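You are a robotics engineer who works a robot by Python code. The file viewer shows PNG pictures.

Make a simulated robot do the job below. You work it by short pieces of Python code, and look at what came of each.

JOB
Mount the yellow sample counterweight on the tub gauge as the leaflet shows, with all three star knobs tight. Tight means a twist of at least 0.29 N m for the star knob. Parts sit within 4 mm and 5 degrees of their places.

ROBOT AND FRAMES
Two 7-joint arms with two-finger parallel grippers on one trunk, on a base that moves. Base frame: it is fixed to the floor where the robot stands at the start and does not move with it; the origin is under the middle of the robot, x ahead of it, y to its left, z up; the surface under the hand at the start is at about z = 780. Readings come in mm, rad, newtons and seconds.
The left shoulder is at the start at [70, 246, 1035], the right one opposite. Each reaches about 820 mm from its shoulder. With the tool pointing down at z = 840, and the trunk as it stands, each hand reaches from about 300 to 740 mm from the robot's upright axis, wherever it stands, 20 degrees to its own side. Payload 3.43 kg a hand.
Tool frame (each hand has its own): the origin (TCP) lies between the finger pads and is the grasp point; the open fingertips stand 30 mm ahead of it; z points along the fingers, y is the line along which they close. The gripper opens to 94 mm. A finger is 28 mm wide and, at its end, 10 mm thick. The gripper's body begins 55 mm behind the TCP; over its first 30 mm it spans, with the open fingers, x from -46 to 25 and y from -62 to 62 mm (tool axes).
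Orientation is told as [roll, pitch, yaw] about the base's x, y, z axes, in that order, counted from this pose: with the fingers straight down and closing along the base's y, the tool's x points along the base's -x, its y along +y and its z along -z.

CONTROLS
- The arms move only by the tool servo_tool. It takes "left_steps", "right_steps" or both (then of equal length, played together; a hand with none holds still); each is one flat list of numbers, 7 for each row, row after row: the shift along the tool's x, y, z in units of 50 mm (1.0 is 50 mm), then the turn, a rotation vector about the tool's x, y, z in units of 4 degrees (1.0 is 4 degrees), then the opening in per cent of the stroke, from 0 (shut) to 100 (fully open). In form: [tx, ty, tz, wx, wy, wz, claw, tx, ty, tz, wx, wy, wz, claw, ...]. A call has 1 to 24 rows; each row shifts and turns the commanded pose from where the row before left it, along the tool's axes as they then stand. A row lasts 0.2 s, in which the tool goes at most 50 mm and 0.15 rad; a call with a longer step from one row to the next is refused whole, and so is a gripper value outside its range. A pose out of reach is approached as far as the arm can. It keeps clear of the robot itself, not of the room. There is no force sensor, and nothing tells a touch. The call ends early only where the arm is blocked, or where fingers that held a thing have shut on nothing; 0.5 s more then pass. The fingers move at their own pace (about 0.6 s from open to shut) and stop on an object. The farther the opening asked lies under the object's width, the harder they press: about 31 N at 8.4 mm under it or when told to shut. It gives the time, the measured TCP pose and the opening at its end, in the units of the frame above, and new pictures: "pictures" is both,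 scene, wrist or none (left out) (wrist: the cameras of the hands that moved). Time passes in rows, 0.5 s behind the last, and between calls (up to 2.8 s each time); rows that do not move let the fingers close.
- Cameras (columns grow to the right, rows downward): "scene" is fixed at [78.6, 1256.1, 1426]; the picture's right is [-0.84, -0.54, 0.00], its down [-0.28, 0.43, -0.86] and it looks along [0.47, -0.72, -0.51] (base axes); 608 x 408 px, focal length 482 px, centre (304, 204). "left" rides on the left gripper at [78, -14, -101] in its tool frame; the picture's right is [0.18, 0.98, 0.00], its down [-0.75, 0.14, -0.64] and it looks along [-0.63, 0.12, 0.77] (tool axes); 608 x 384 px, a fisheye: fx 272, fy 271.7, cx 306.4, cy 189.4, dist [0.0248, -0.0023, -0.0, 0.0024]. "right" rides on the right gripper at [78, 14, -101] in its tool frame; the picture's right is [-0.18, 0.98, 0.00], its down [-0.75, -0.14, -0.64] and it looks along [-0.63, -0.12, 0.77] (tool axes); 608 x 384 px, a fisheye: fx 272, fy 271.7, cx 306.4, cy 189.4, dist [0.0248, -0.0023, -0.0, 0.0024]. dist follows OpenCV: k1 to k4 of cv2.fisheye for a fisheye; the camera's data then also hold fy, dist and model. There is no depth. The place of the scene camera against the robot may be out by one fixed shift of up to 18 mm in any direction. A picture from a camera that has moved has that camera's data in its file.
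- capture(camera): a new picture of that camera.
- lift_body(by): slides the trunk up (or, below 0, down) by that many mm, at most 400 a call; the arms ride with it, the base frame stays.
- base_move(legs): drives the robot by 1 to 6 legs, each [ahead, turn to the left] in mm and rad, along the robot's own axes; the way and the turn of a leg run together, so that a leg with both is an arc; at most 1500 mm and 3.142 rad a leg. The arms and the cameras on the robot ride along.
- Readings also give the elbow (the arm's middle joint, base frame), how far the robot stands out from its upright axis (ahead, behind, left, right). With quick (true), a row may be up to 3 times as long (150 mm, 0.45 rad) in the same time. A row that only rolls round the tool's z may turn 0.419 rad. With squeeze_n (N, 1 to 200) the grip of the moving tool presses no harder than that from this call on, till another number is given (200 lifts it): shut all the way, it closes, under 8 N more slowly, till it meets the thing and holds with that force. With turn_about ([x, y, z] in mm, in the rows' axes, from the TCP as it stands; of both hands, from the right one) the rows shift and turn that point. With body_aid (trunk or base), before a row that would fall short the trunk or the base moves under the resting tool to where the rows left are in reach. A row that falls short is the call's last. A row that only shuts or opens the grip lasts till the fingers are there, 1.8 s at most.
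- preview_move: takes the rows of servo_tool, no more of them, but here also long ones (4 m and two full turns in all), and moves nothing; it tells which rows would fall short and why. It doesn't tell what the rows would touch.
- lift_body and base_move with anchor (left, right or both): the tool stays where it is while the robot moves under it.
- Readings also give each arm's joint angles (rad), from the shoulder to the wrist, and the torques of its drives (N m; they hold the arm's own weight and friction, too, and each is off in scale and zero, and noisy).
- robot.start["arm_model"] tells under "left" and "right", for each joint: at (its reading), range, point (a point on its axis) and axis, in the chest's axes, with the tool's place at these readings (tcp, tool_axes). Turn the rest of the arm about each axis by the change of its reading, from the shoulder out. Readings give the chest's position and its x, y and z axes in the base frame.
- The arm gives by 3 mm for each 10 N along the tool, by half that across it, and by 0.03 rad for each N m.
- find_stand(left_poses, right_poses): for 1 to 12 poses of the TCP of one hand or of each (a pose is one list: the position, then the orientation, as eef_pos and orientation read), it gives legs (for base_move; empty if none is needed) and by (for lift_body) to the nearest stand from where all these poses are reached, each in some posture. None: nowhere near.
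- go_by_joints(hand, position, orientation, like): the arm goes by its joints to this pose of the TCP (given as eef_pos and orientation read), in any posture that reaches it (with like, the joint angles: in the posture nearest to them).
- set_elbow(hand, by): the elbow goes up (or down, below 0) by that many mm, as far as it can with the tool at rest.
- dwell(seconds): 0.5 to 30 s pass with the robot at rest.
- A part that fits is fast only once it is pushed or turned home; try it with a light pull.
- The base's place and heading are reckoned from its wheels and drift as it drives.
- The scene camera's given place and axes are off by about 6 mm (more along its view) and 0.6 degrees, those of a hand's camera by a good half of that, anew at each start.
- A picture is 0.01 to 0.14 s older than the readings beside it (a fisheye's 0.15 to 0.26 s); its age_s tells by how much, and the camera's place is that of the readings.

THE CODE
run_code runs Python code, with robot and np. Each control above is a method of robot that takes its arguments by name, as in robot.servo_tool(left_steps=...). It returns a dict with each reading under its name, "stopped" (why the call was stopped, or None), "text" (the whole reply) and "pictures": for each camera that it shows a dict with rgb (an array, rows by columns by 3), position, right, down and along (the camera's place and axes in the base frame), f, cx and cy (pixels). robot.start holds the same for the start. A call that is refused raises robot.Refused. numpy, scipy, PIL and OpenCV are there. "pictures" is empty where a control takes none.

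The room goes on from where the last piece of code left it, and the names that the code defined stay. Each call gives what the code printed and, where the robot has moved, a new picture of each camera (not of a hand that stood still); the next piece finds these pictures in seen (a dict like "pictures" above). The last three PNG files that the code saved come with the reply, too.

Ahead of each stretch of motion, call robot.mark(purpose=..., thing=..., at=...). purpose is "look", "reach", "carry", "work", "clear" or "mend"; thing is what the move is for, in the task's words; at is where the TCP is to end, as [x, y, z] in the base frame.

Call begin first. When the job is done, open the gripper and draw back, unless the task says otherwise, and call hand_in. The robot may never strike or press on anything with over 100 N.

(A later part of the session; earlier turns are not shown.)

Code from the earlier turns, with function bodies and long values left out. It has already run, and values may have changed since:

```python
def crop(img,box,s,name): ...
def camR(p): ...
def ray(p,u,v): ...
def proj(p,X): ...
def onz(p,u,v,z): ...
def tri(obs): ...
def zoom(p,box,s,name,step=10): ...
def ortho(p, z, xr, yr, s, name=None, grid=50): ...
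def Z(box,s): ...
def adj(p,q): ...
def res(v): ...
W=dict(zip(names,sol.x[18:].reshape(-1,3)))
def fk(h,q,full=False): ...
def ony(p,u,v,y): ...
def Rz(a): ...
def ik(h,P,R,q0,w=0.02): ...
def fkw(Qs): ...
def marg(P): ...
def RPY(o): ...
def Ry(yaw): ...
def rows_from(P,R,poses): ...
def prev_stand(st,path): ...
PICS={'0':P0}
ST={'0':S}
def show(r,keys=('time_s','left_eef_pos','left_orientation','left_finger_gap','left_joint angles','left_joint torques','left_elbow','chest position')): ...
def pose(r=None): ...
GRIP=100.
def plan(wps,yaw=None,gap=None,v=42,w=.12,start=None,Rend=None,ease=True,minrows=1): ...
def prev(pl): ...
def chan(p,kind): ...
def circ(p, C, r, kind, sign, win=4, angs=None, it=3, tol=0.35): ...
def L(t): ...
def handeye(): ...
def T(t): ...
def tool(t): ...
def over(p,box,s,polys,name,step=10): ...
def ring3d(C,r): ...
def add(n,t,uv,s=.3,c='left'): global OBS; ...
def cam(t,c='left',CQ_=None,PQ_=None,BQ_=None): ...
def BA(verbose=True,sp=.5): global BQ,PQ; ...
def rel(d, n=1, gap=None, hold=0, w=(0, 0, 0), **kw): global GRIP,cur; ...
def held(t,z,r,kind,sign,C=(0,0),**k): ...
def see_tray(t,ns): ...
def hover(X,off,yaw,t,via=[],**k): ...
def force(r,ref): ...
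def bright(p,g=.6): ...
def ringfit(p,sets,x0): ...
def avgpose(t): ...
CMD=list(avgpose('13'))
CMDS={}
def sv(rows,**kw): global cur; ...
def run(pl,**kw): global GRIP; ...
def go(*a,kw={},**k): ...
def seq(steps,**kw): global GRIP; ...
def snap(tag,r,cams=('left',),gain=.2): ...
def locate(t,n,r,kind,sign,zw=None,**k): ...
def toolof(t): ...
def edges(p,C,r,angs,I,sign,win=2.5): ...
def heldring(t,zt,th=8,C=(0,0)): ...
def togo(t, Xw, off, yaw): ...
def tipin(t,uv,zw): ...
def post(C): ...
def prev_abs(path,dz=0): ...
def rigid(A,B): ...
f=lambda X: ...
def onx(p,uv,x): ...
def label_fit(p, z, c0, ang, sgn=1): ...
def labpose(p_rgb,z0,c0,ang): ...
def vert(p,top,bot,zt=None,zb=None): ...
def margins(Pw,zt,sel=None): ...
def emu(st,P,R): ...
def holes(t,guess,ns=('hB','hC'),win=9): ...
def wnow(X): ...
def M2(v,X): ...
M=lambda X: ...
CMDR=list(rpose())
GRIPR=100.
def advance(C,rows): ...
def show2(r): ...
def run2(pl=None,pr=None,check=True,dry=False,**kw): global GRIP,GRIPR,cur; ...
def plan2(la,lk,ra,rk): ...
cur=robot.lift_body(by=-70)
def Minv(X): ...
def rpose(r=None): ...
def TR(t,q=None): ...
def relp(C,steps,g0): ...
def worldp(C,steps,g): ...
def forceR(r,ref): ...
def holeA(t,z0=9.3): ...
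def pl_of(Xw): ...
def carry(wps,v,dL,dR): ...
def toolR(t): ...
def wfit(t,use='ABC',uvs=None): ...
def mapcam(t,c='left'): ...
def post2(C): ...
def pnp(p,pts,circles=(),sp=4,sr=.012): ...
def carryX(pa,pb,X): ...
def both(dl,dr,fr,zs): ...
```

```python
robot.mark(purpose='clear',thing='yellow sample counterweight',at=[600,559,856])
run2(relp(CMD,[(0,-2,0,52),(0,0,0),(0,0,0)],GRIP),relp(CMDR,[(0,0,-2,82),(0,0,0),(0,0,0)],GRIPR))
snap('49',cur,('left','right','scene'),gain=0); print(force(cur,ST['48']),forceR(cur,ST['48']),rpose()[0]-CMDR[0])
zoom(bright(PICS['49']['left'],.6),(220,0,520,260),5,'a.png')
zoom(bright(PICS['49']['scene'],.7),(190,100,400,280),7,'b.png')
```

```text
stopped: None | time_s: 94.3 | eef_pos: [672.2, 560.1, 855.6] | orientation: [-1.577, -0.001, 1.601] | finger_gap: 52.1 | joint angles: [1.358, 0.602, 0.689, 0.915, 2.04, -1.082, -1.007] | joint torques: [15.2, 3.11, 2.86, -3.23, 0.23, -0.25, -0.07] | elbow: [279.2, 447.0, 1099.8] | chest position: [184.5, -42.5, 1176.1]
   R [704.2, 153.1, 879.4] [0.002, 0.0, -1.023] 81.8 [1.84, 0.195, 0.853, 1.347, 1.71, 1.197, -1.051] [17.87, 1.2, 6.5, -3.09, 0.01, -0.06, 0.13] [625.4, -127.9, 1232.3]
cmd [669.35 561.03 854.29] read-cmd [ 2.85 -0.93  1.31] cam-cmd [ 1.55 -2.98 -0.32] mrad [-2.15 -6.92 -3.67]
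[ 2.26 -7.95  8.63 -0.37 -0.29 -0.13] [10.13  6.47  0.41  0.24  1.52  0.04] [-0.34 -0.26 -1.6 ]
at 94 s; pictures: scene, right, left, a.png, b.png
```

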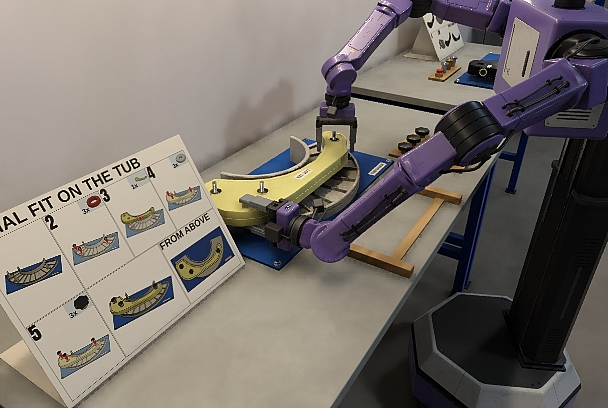

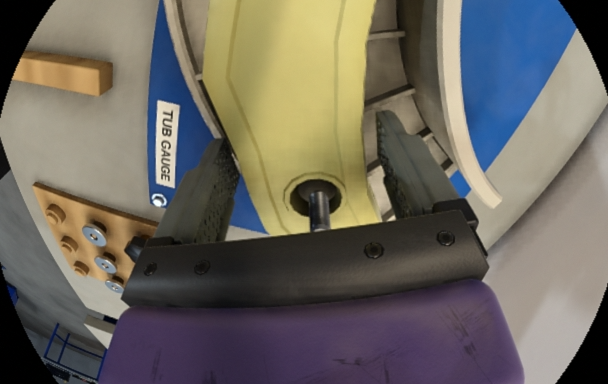

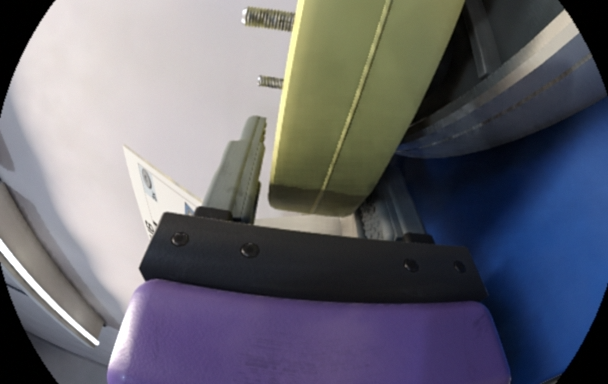

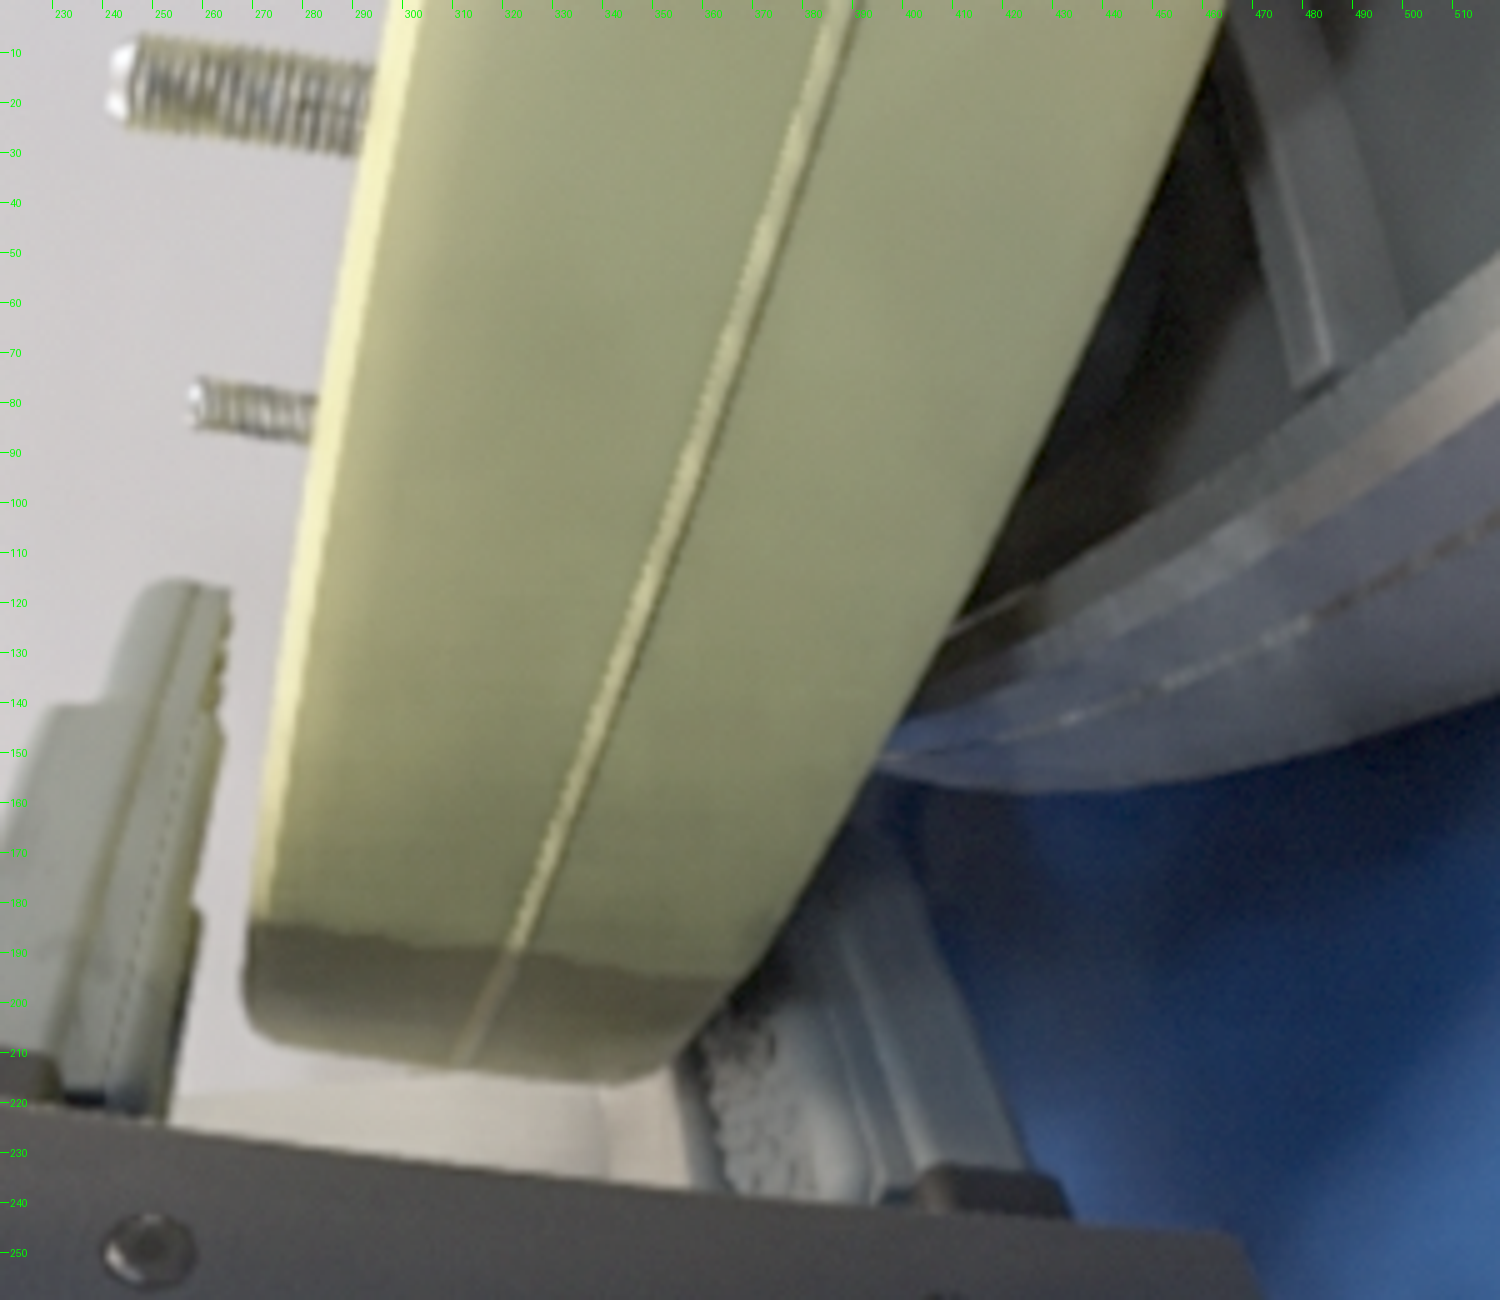

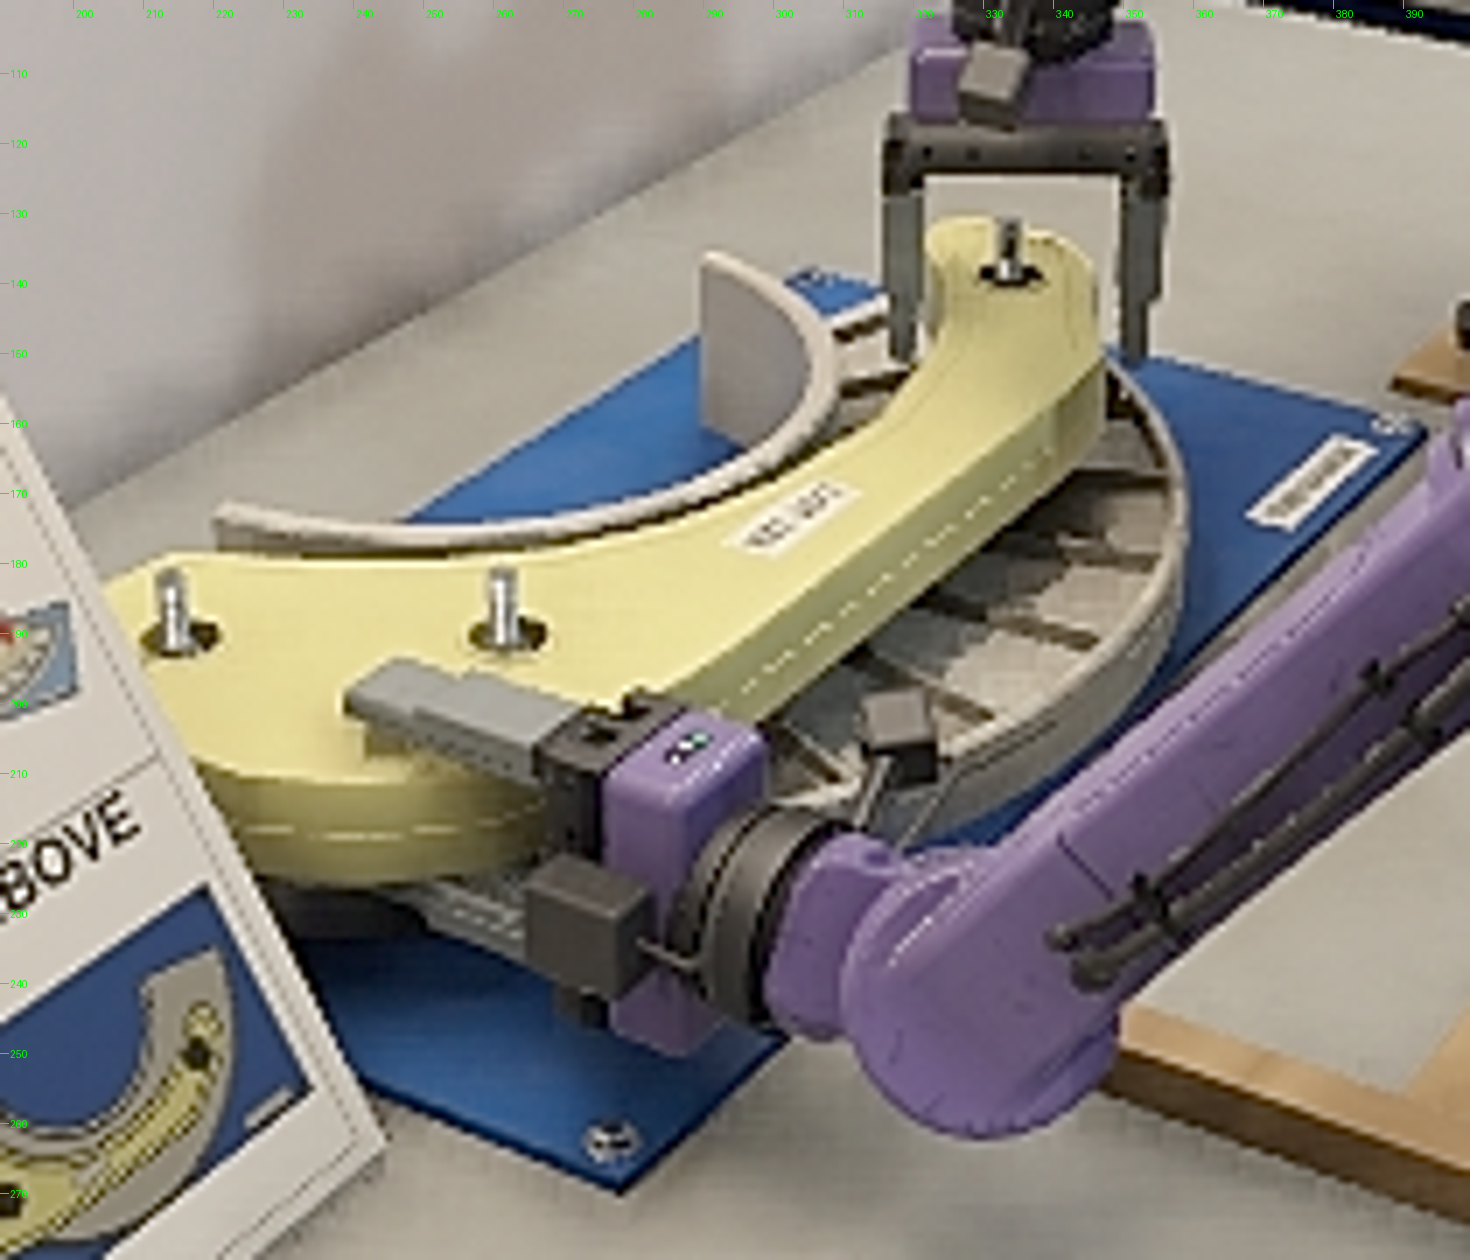

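```python
l1_=relp(CMD,[(0,0,-12),(0,0,-24),(0,0,-30)],GRIP); r1_=relp(CMDR,[(0,0,-12),(0,0,-24),(0,0,-30)],GRIPR)
sv_=(list(CMD),list(CMDR)); CMD[:]=l1_[-1][:2]; CMDR[:]=r1_[-1][:2]
pl,pr=plan2([(580,545,885),(570,420,1000)],dict(yaw=.5,gap=56,w=.14),[(690,120,1030),(610,-10,1230)],dict(yaw=-.5,gap=94,v=45))
CMD[:]=sv_[0]; CMDR[:]=sv_[1]
print(len(pl),run2(l1_+pl,r1_+pr,dry=True))
robot.mark(purpose='clear',thing='yellow sample counterweight',at=[570,420,1000])
run2(l1_+pl,r1_+pr); snap('50',cur,('left','right','scene'))
```

```text
15 every row is in reach
stopped: None | time_s: 98.6 | eef_pos: [569.8, 421.5, 1000.5] | orientation: [-0.004, 0.001, 0.498] | finger_gap: 56.4 | joint angles: [2.428, -0.276, -0.218, 1.569, 0.74, -1.096, 0.054] | joint torques: [15.86, 1.53, -2.98, -6.27, 0.0, -0.11, 0.04] | elbow: [349.5, 241.4, 1369.3] | chest position: [185.4, -41.9, 1174.9]
   R [609.5, -10.2, 1228.9] [-0.001, -0.003, -0.503] 93.7 [2.733, 0.735, 0.981, 1.906, 1.747, 1.988, -1.883] [10.32, -2.87, 6.28, -5.95, -0.07, 0.02, 0.08] [533.2, -334.1, 1379.8]
cmd [ 570.  420. 1000.] read-cmd [-0.2  1.5  0.5] cam-cmd [-2.39  0.7   0.  ] mrad [-4.12 -1.79 -3.04]
at 99 s; pictures: scene, right, left
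```

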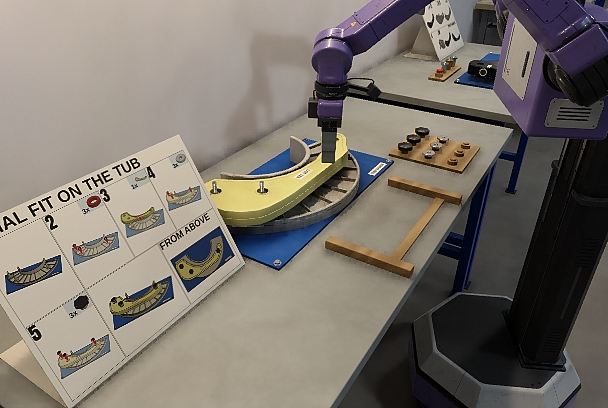

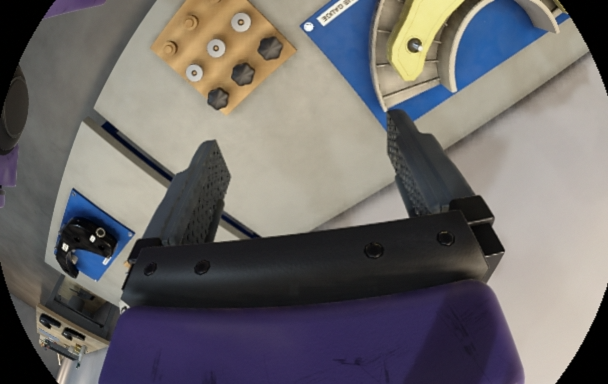

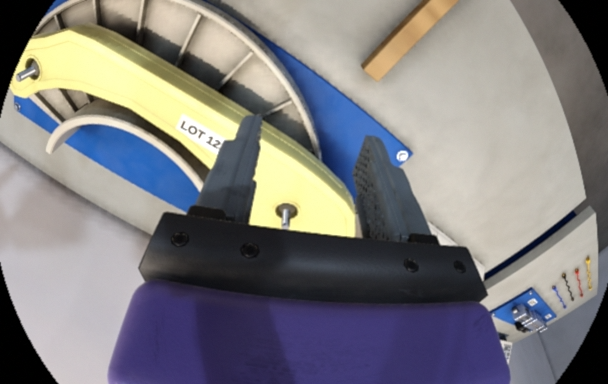

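```python
robot.mark(purpose='reach',thing='first washer',at=[511,-221,828])
cur=robot.base_move(legs=[[0,-0.89]]); show2(cur); print(cur['robot x, y, heading'],cur['chest axes'])
CMD[:]=pose(cur); CMDR[:]=rpose(cur); snap('51',cur,('left','right','scene'),gain=.5)
C=W['wash3']
for wp in ([(640,-170,940),(530,-215,880),(C[0],C[1],852)],):
    pl=plan(wp,yaw=-.9,gap=56,v=45,start=tuple(CMD)); print(prev(pl))
```

```text
stopped: None | time_s: 102.5 | eef_pos: [787.3, -62.6, 999.5] | orientation: [-0.003, -0.001, -0.412] | finger_gap: 56.4 | joint angles: [2.44, -0.204, -0.15, 1.569, 0.613, -1.065, 0.117] | joint torques: [16.66, 1.7, -2.58, -5.86, 0.02, 0.02, -0.04] | elbow: [514.7, 16.8, 1374.7] | chest position: [185.9, -41.8, 1175.4]
   R [470.9, -358.7, 1228.2] [-0.004, -0.004, -1.412] 93.7 [2.731, 0.735, 0.981, 1.908, 1.745, 1.984, -1.881] [9.9, -2.86, 6.38, -6.02, 0.02, -0.03, 0.14] [170.8, -502.6, 1380.5]
[185.7, -43.5, -0.436] [[0.9073, -0.4204, -0.0003], [0.4204, 0.9073, -0.0005], [0.0004, 0.0003, 1.0]]
cmd [787.3 -62.6 999.5] read-cmd [0. 0. 0.] cam-cmd [-1.8   0.18  0.35] mrad [-1.06  0.55 -1.6 ]
every row is in reach
at 102 s; pictures: scene, right, left
```

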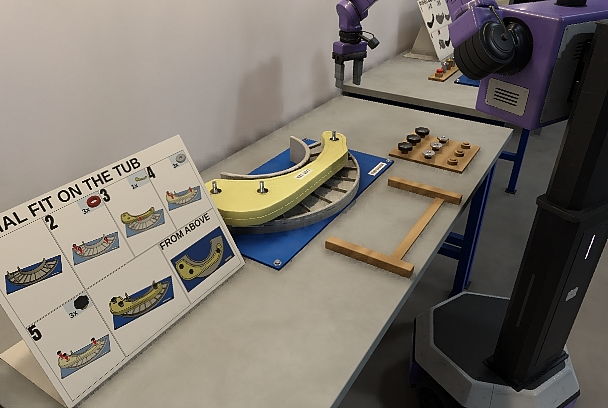

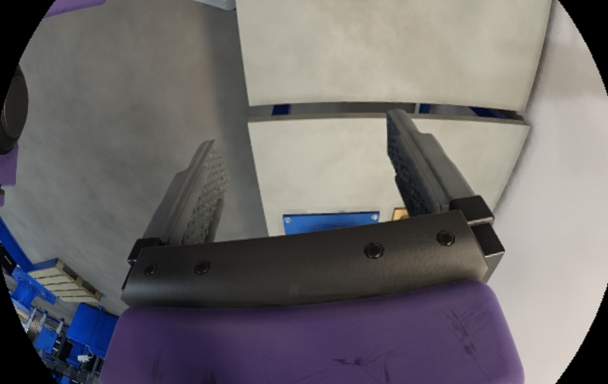

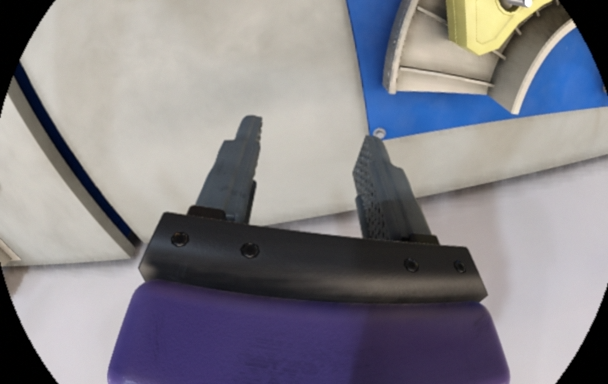

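```python
run(pl); snap('52',cur,('left','scene'))
def locate(t,Xw,r,kind,sign,win=3,**k):
    P,R=avgpose(t); P=(2*P+CMDS[t][0])/3; g=R.T@(np.array(Xw)-P)
    c=circ(T(t),g,r,kind,sign,win=win,it=5,**k); c['W']=P+R@c['C']; print('in tool',c['C'],'expected',g,'world',c['W'],'r',round(c['r'],2),round(c['rms'],2),c['n']); return c
c3=locate('52',W['wash3'],18,'blue',1,win=7); c2=locate('52',W['wash2'],18,'blue',1,win=7)
over(bright(T('52'),.8),(240,20,530,200),5,[ring3d(c3['C'],c3['r']),ring3d(c3['C']+[0,0,5],c3['r']),ring3d(c2['C'],c2['r'])],'a.png')
```

```text
stopped: None | time_s: 105.1 | eef_pos: [509.6, -220.9, 852.1] | orientation: [-0.002, -0.004, -0.898] | finger_gap: 56.4 | joint angles: [2.251, -0.321, 0.625, 1.847, -0.527, -0.569, 0.925] | joint torques: [11.94, 6.29, 2.36, -3.38, -0.06, 0.09, -0.02] | elbow: [510.9, -40.7, 1331.3] | chest position: [185.5, -42.2, 1175.4]
cmd [ 511.26 -221.56  852.  ] read-cmd [-1.66  0.66  0.1 ] cam-cmd [-1.13  0.38 -0.43] mrad [-4.06 -0.55  0.8 ]
in tool [-1.77 -0.08 48.06] expected [-0.77  0.67 48.06] world [ 511.3  -222.81  803.83] r 18.42 0.09 72
in tool [53.91 42.75 47.75] expected [54.97 43.48 47.75] world [ 510.18 -152.57  803.85] r 18.38 0.08 72
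at 105 s; pictures: scene, left, a.png
```

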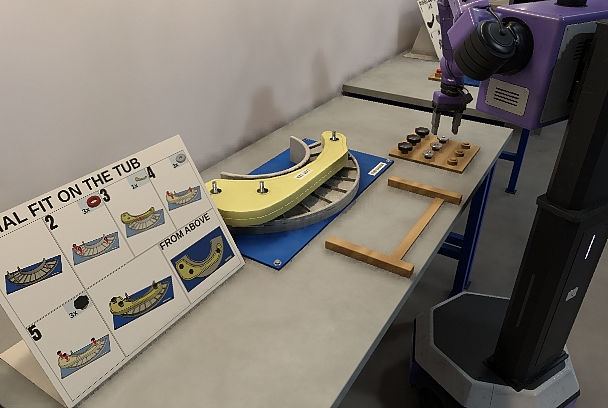

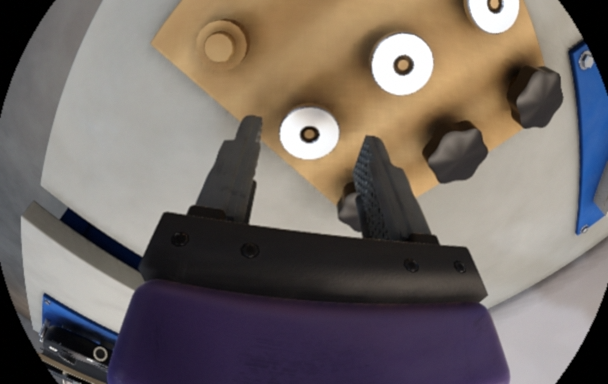

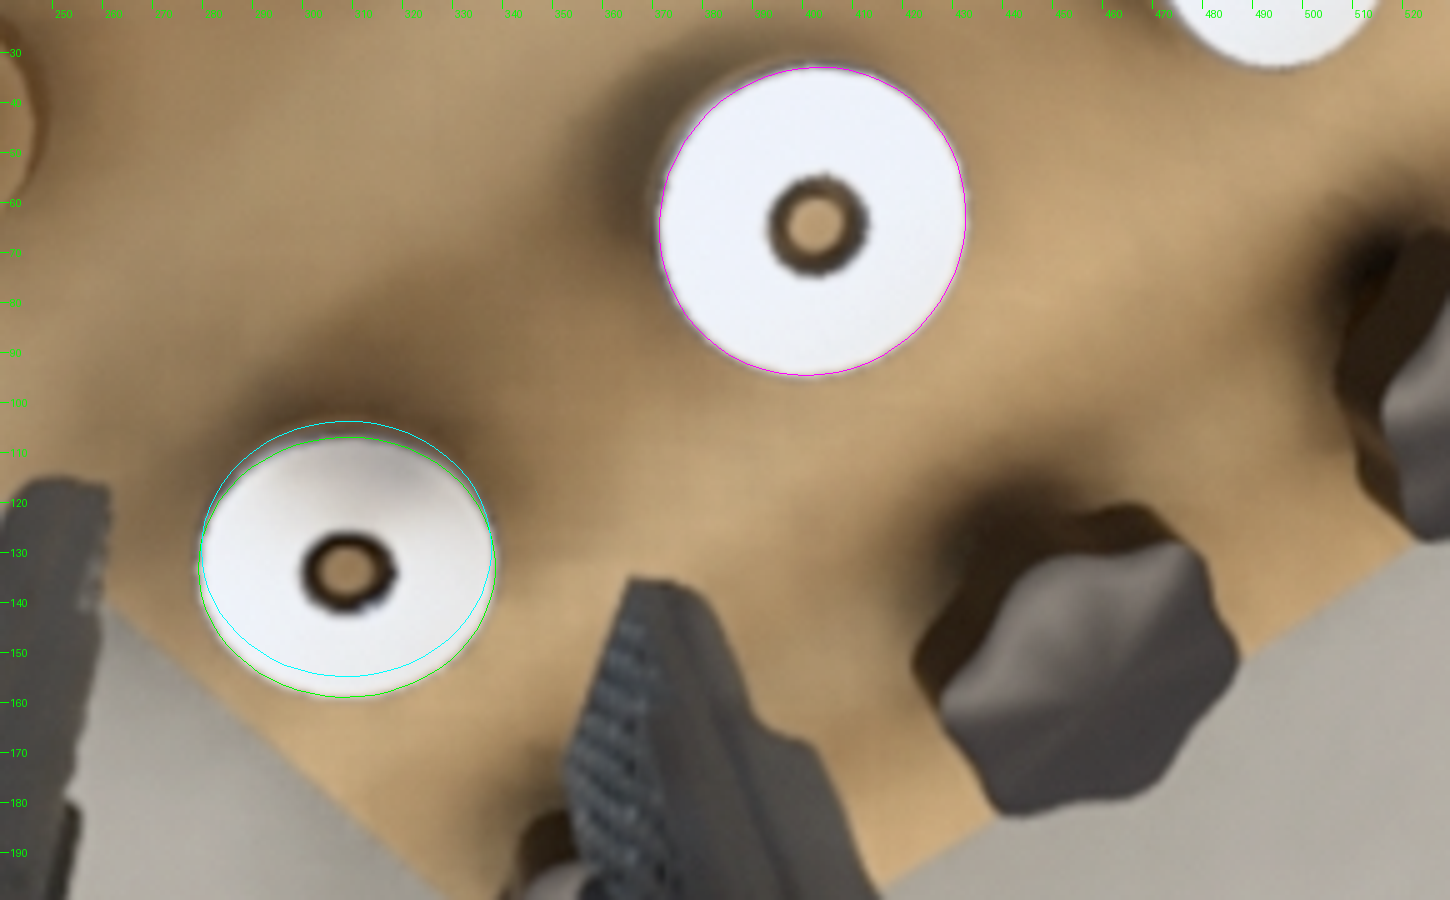

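```python
seq([(-1.8,-.4,13),(0,0,11.8),(0,0,0,0,0)])
snap('53',cur,gain=.1)
def heldwash(t,z0=23.3,C=(0,.3)):
    p=T(t); ang=np.r_[np.arange(-55,56,3.),np.arange(125,236,3.)]
    c=circ(p,[C[0],C[1],z0],6,'gray',-1,win=2.5,it=4,tol=.2); print('hole',c['C'],round(c['r'],2),round(c['rms'],2)); return c['C']
c2=locate('53',c2['W'],18.3,'blue',1)
P,R=avgpose('53'); zw=(2*P[2]+CMDS['53'][0][2])/3-803.85; print(zw)
Hw=heldwash('53',zw)
over(bright(T('53'),.7),(250,95,370,205),8,[ring3d(Hw,6),ring3d(Hw,18.3),ring3d(Hw+[0,0,5],18.3)],'a.png')
robot.mark(purpose='carry',thing='first washer onto the far left stud',at=[795,549,904])
P=CMD[0]
go([P+[0,0,20],P+[25,12,50],(690,-20,940),(750,200,962),(792,478,950)],yaw=.15,v=48)
snap('54',cur,('left','scene'))
over(L('54'),(230,0,460,220),6,[ring3d(W['tipC'],4),ring3d(W['tipB'],4),ring3d(W['tipC']-[0,0,23.5],13.5),ring3d(W['tipB']-[0,0,23.5],13.5)],'b.png')
```

```text
stopped: None | time_s: 106.8 | eef_pos: [512.6, -222.5, 827.5] | orientation: [-0.002, 0.0, -0.899] | finger_gap: 36.8 | joint angles: [2.15, -0.316, 0.606, 1.798, -0.653, -0.564, 1.004] | joint torques: [12.28, 5.4, 2.4, -3.66, 0.01, 0.03, -0.04] | elbow: [521.2, -47.8, 1300.5] | chest position: [184.3, -42.8, 1175.4]
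cmd [ 511.79 -223.13  827.17] read-cmd [0.81 0.63 0.33] cam-cmd [ 0.64 -0.33  0.93] mrad [-1.95  1.6   0.74]
in tool [56.69 42.46 23.57] expected [56.5  42.26 23.57] world [ 510.22 -152.29  803.85] r 18.53 0.01 72
23.759248260279037
hole [ 0.28  0.34 23.76] 6.09 0.02
stopped: None | time_s: 111.9 | eef_pos: [792.0, 475.6, 950.9] | orientation: [0.004, -0.001, 0.151] | finger_gap: 36.8 | joint angles: [2.686, 0.932, -0.71, 1.213, -0.016, -1.134, -0.003] | joint torques: [7.38, -15.04, 1.76, -6.86, -0.02, 0.05, 0.1] | elbow: [535.9, 334.6, 1306.3] | chest position: [184.5, -42.6, 1175.1]
cmd [792. 478. 950.] read-cmd [-0.  -2.4  0.9] cam-cmd [-1.72 -2.01 -0.13] mrad [ 3.06 -0.54  1.42]
at 112 s; pictures: scene, left, a.png, b.png
```

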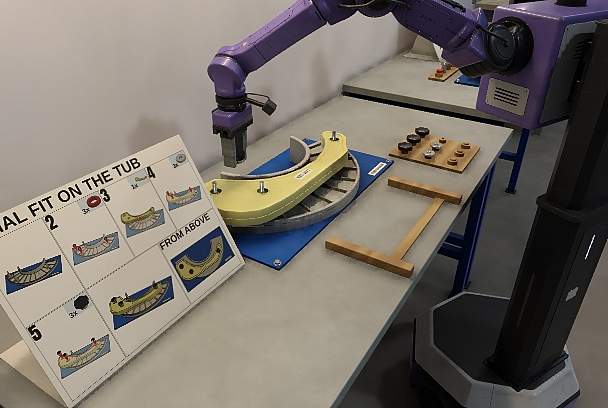

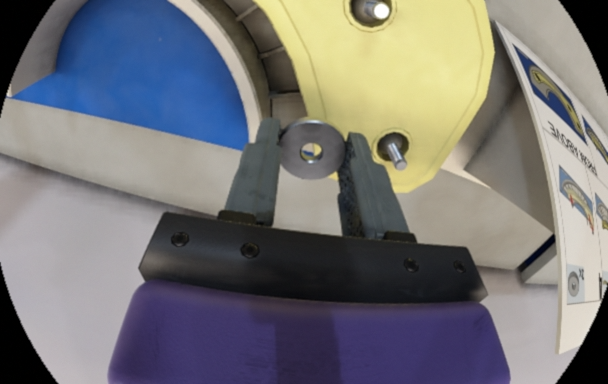

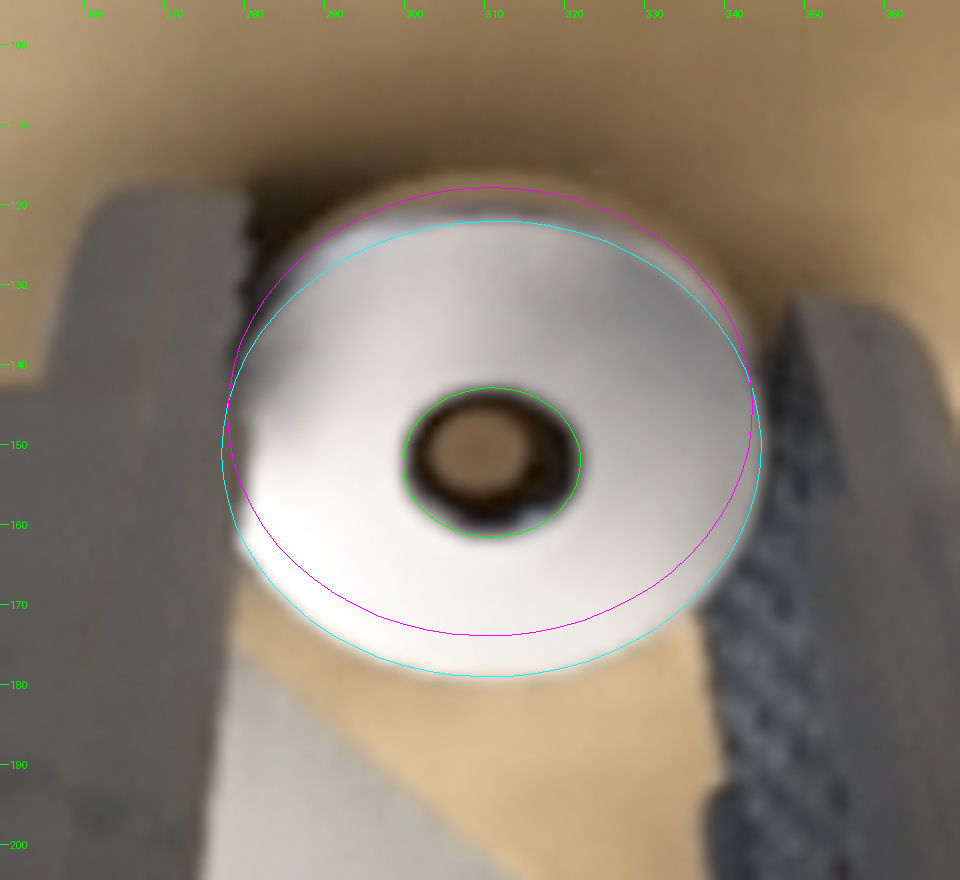

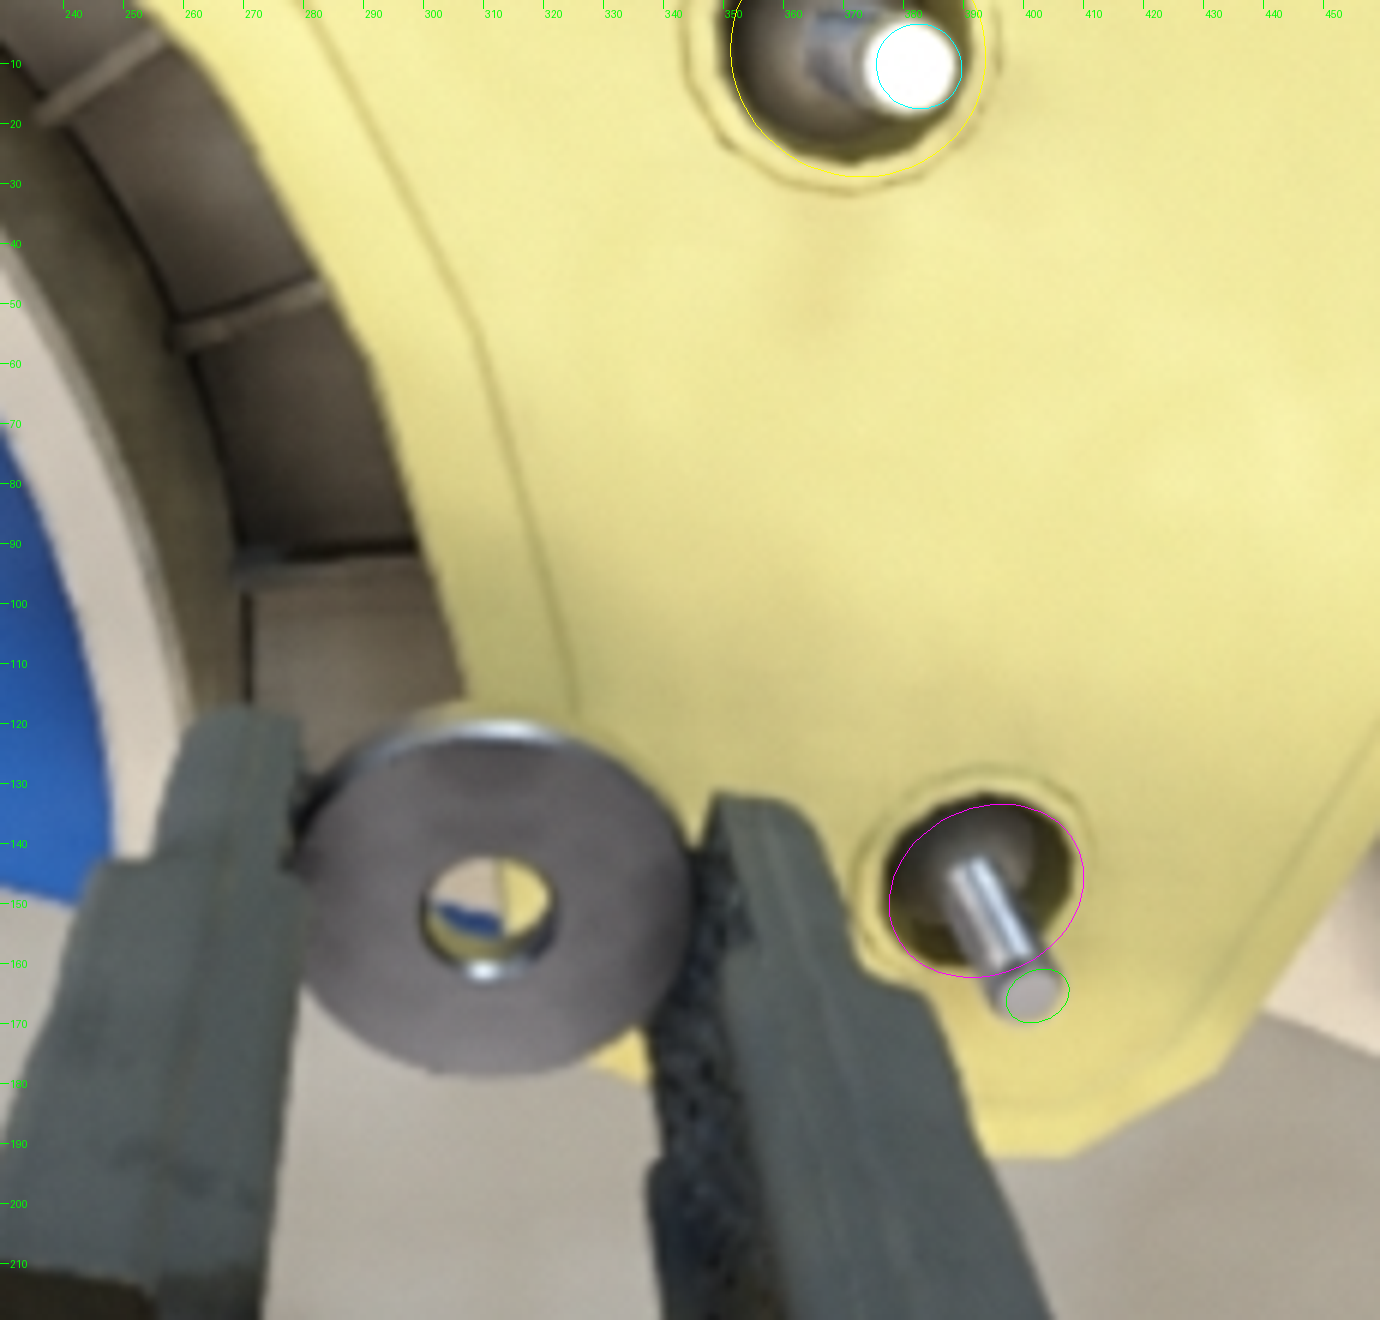

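```python
z=Z((230,0),6); TZ=896.0
q,dn=tipin('54',z(1031,993),TZ); qb,_=tipin('54',z(910,69),TZ); P,R=avgpose('54'); print(P+R@q,P+R@qb,np.linalg.norm(q-qb))
Hw=heldwash('54',23.6)
Hw=np.array([.3,.33,23.6])
Pt=CMD[0]+R@q-Ry(.15)@np.array([Hw[0],Hw[1],32])-[-.4,2.2,.8]; print(Pt)
go([Pt+[0,-12,17],Pt+[0,0,10],Pt],Rend=CMD[1],v=22)
snap('55',cur)
def washview(t,Hw,name='a.png'):
    P,R=avgpose(t); zz=(2*P[2]+CMDS[t][0][2])/3-TZ; print('tip z in tool',zz)
    over(bright(T(t),.7),(280,122,340,178),16,[ring3d([Hw[0],Hw[1],zz],4),ring3d(Hw,6.05)],name); return zz
zz=washview('55',Hw)
```

```text
[796.3  548.68 896.  ] [708.99 487.49 896.  ] 106.61399488007613
hole [ 0.87  0.18 23.6 ] 6.67 0.2
[797.74 547.96 926.89]
stopped: None | time_s: 113.5 | eef_pos: [799.5, 546.9, 928.1] | orientation: [0.004, -0.001, 0.151] | finger_gap: 36.8 | joint angles: [2.423, 1.157, -0.48, 0.791, 0.023, -1.326, -0.077] | joint torques: [7.27, -14.19, 1.89, -7.71, 0.06, 0.01, -0.02] | elbow: [543.0, 362.7, 1233.2] | chest position: [184.6, -42.6, 1175.1]
cmd [797.74 547.96 926.89] read-cmd [ 1.76 -1.06  1.21] cam-cmd [ 0.07 -0.15  1.58] mrad [ 3.58 -0.7  -0.27]
tip z in tool 31.914049947822036
at 113 s; pictures: scene, left, a.png
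```

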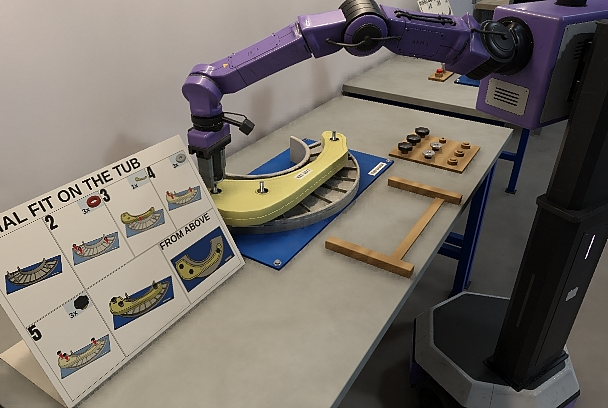

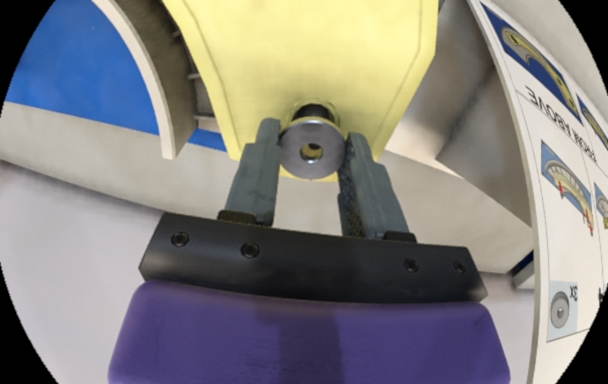

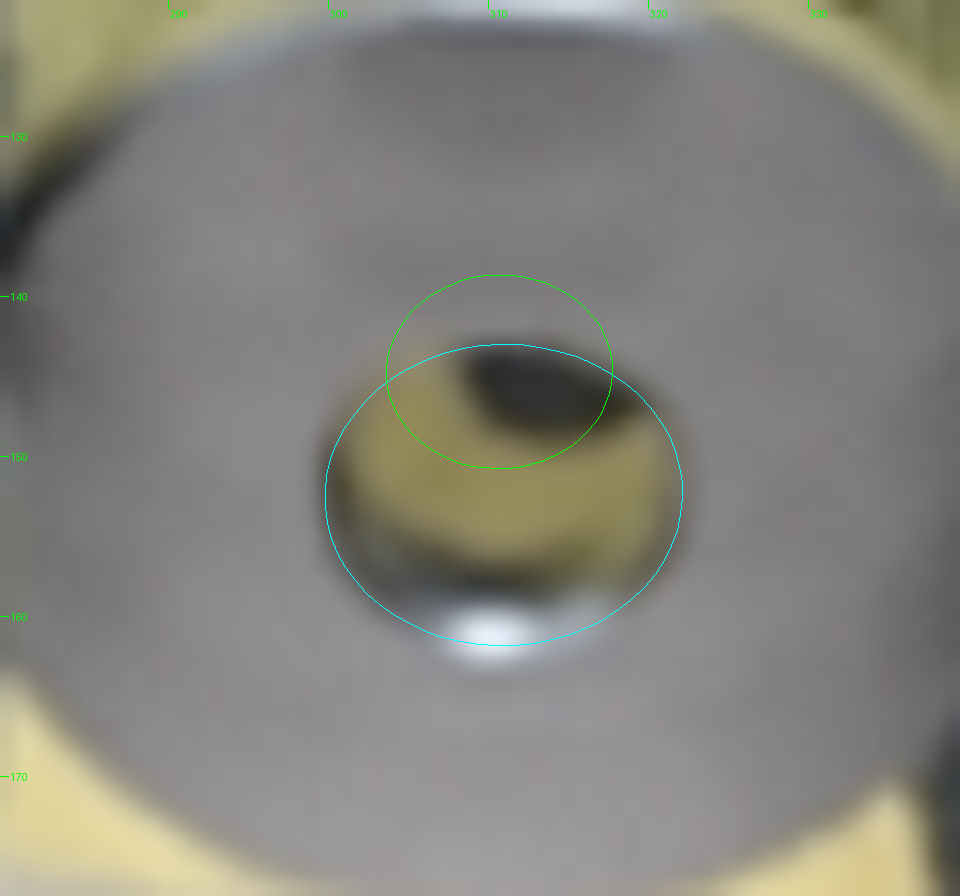

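```python
zv=Z((280,122),16)
q=onz(T('55'),*zv(565,341),zz); d=q[:2]-Hw[:2]; print(d)
seq([(d[0],d[1],1.2)])
snap('56',cur); zz=washview('56',Hw)
```

```text
[1.73 2.01]
stopped: None | time_s: 114.3 | eef_pos: [797.1, 549.6, 925.3] | orientation: [0.002, -0.001, 0.151] | finger_gap: 36.8 | joint angles: [2.421, 1.162, -0.482, 0.787, 0.023, -1.325, -0.08] | joint torques: [6.8, -14.67, 1.5, -7.39, 0.12, -0.08, -0.02] | elbow: [542.4, 362.5, 1238.3] | chest position: [184.5, -42.5, 1175.1]
cmd [795.91 549.57 925.97] read-cmd [ 1.19  0.03 -0.67] cam-cmd [ 1.08 -0.02  0.11] mrad [ 0.3  -0.71  0.12]
tip z in tool 29.767773325825146
at 114 s; pictures: scene, a.png
```

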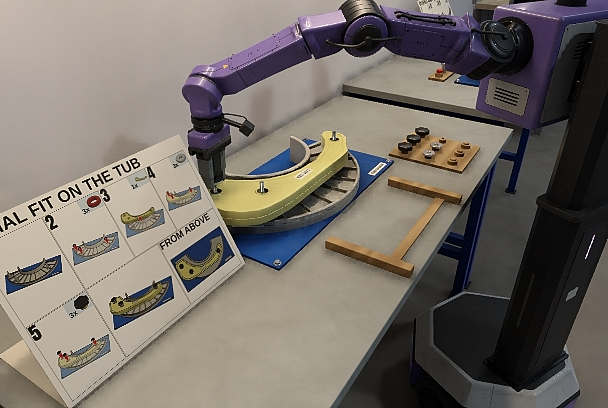

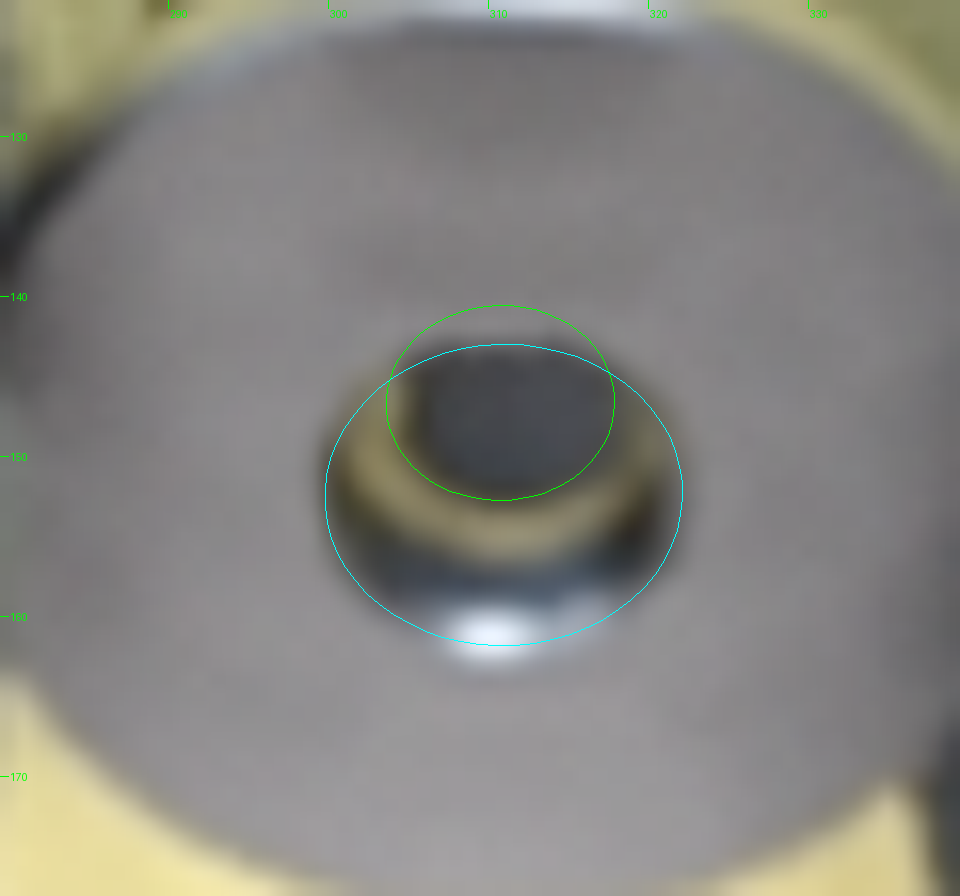

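```python
seq([(0,.6,4),(0,0,5)])
snap('57',cur,gain=.1); zz=washview('57',Hw); F=force(cur,ST['56']); print(F)
over(bright(T('57'),.7),(250,95,370,205),8,[ring3d(Hw,6),ring3d(Hw,18.3),ring3d(Hw+[0,0,5],18.3)],'b.png')
```

```text
stopped: None | time_s: 115.3 | eef_pos: [796.0, 549.6, 916.6] | orientation: [0.002, -0.003, 0.151] | finger_gap: 36.8 | joint angles: [2.375, 1.176, -0.443, 0.771, 0.021, -1.316, -0.089] | joint torques: [7.23, -13.77, 1.31, -7.33, 0.02, -0.1, 0.05] | elbow: [545.0, 361.3, 1226.4] | chest position: [184.5, -42.6, 1175.1]
cmd [796.05 550.17 916.92] read-cmd [-0.05 -0.57 -0.32] cam-cmd [ 0.13 -0.39 -0.48] mrad [ 0.98 -1.02  0.25]
tip z in tool 20.639068949039483
[ 5.33  4.91 -1.89 -0.77  1.22  0.06]
at 115 s; pictures: scene, left, a.png, b.png
```

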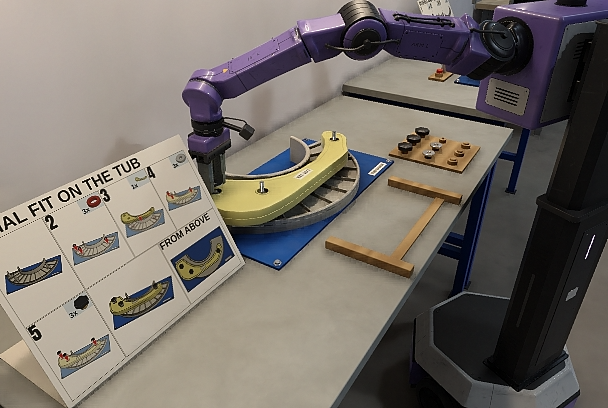

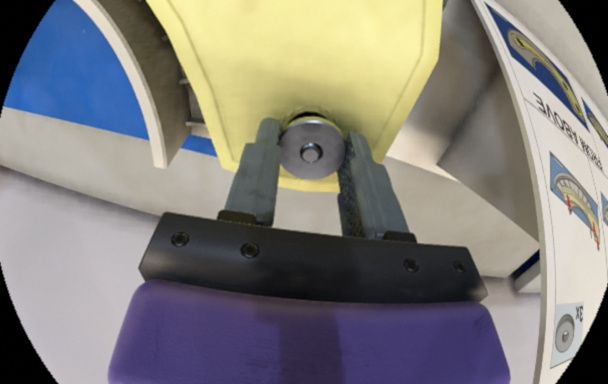

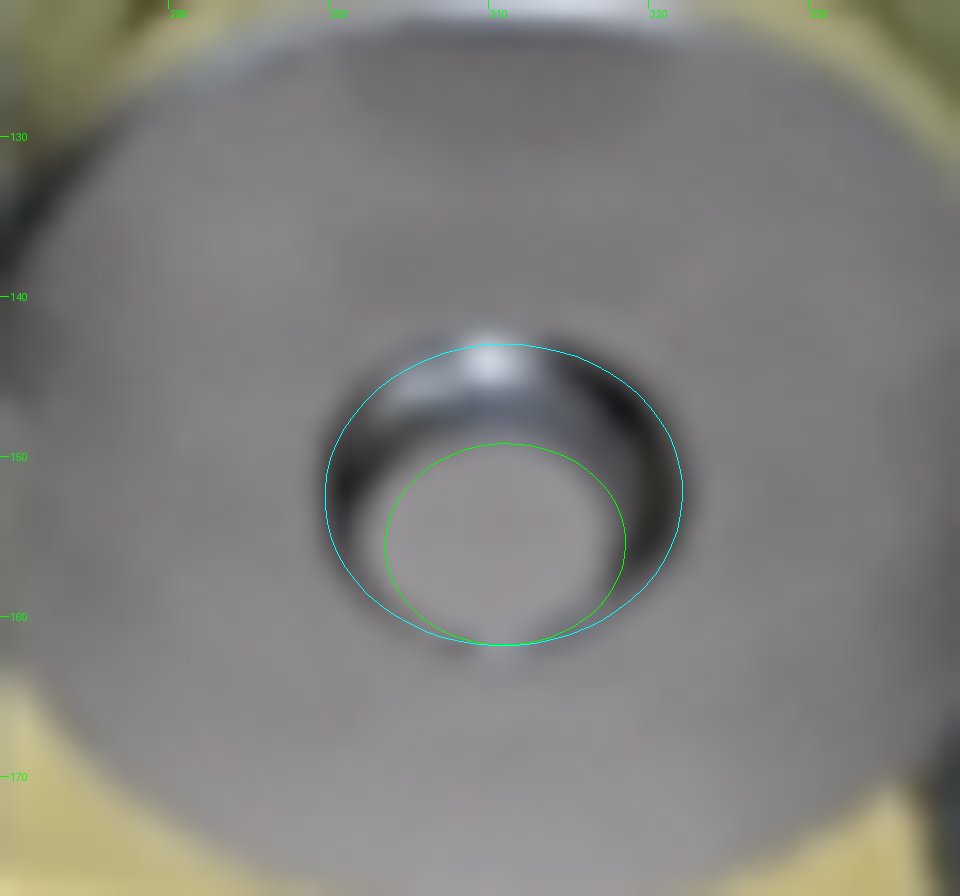

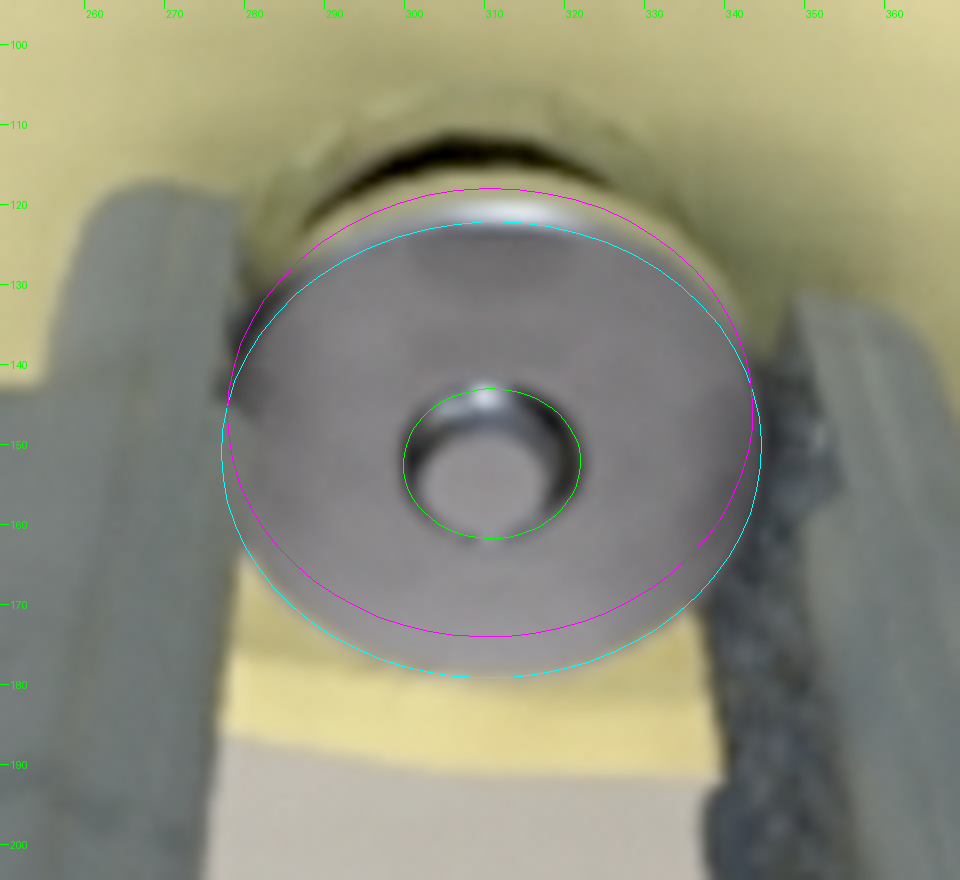

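```python
cur=seq([(0,-.5,7),(0,0,6),(0,0,0,0,56)])
print(CMD)
snap('58',cur)
```

```text
stopped: None | time_s: 116.2 | eef_pos: [796.1, 549.7, 906.9] | orientation: [0.002, -0.003, 0.151] | finger_gap: 55.3 | joint angles: [2.309, 1.192, -0.389, 0.752, 0.023, -1.3, -0.098] | joint torques: [5.89, -11.15, 1.14, -5.54, 0.16, -0.1, -0.05] | elbow: [546.6, 360.2, 1220.8] | chest position: [183.9, -43.0, 1175.2]
[array([796.13, 549.65, 903.88]), array([[-0.99, -0.15,  0.  ],
       [-0.15,  0.99,  0.  ],
       [-0.  ,  0.  , -1.  ]])]
cmd [796.13 549.65 903.88] read-cmd [-0.03  0.05  3.02] cam-cmd [ 0.07 -1.3   1.33] mrad [ 0.5  -2.17  0.52]
at 116 s; pictures: scene, left
```

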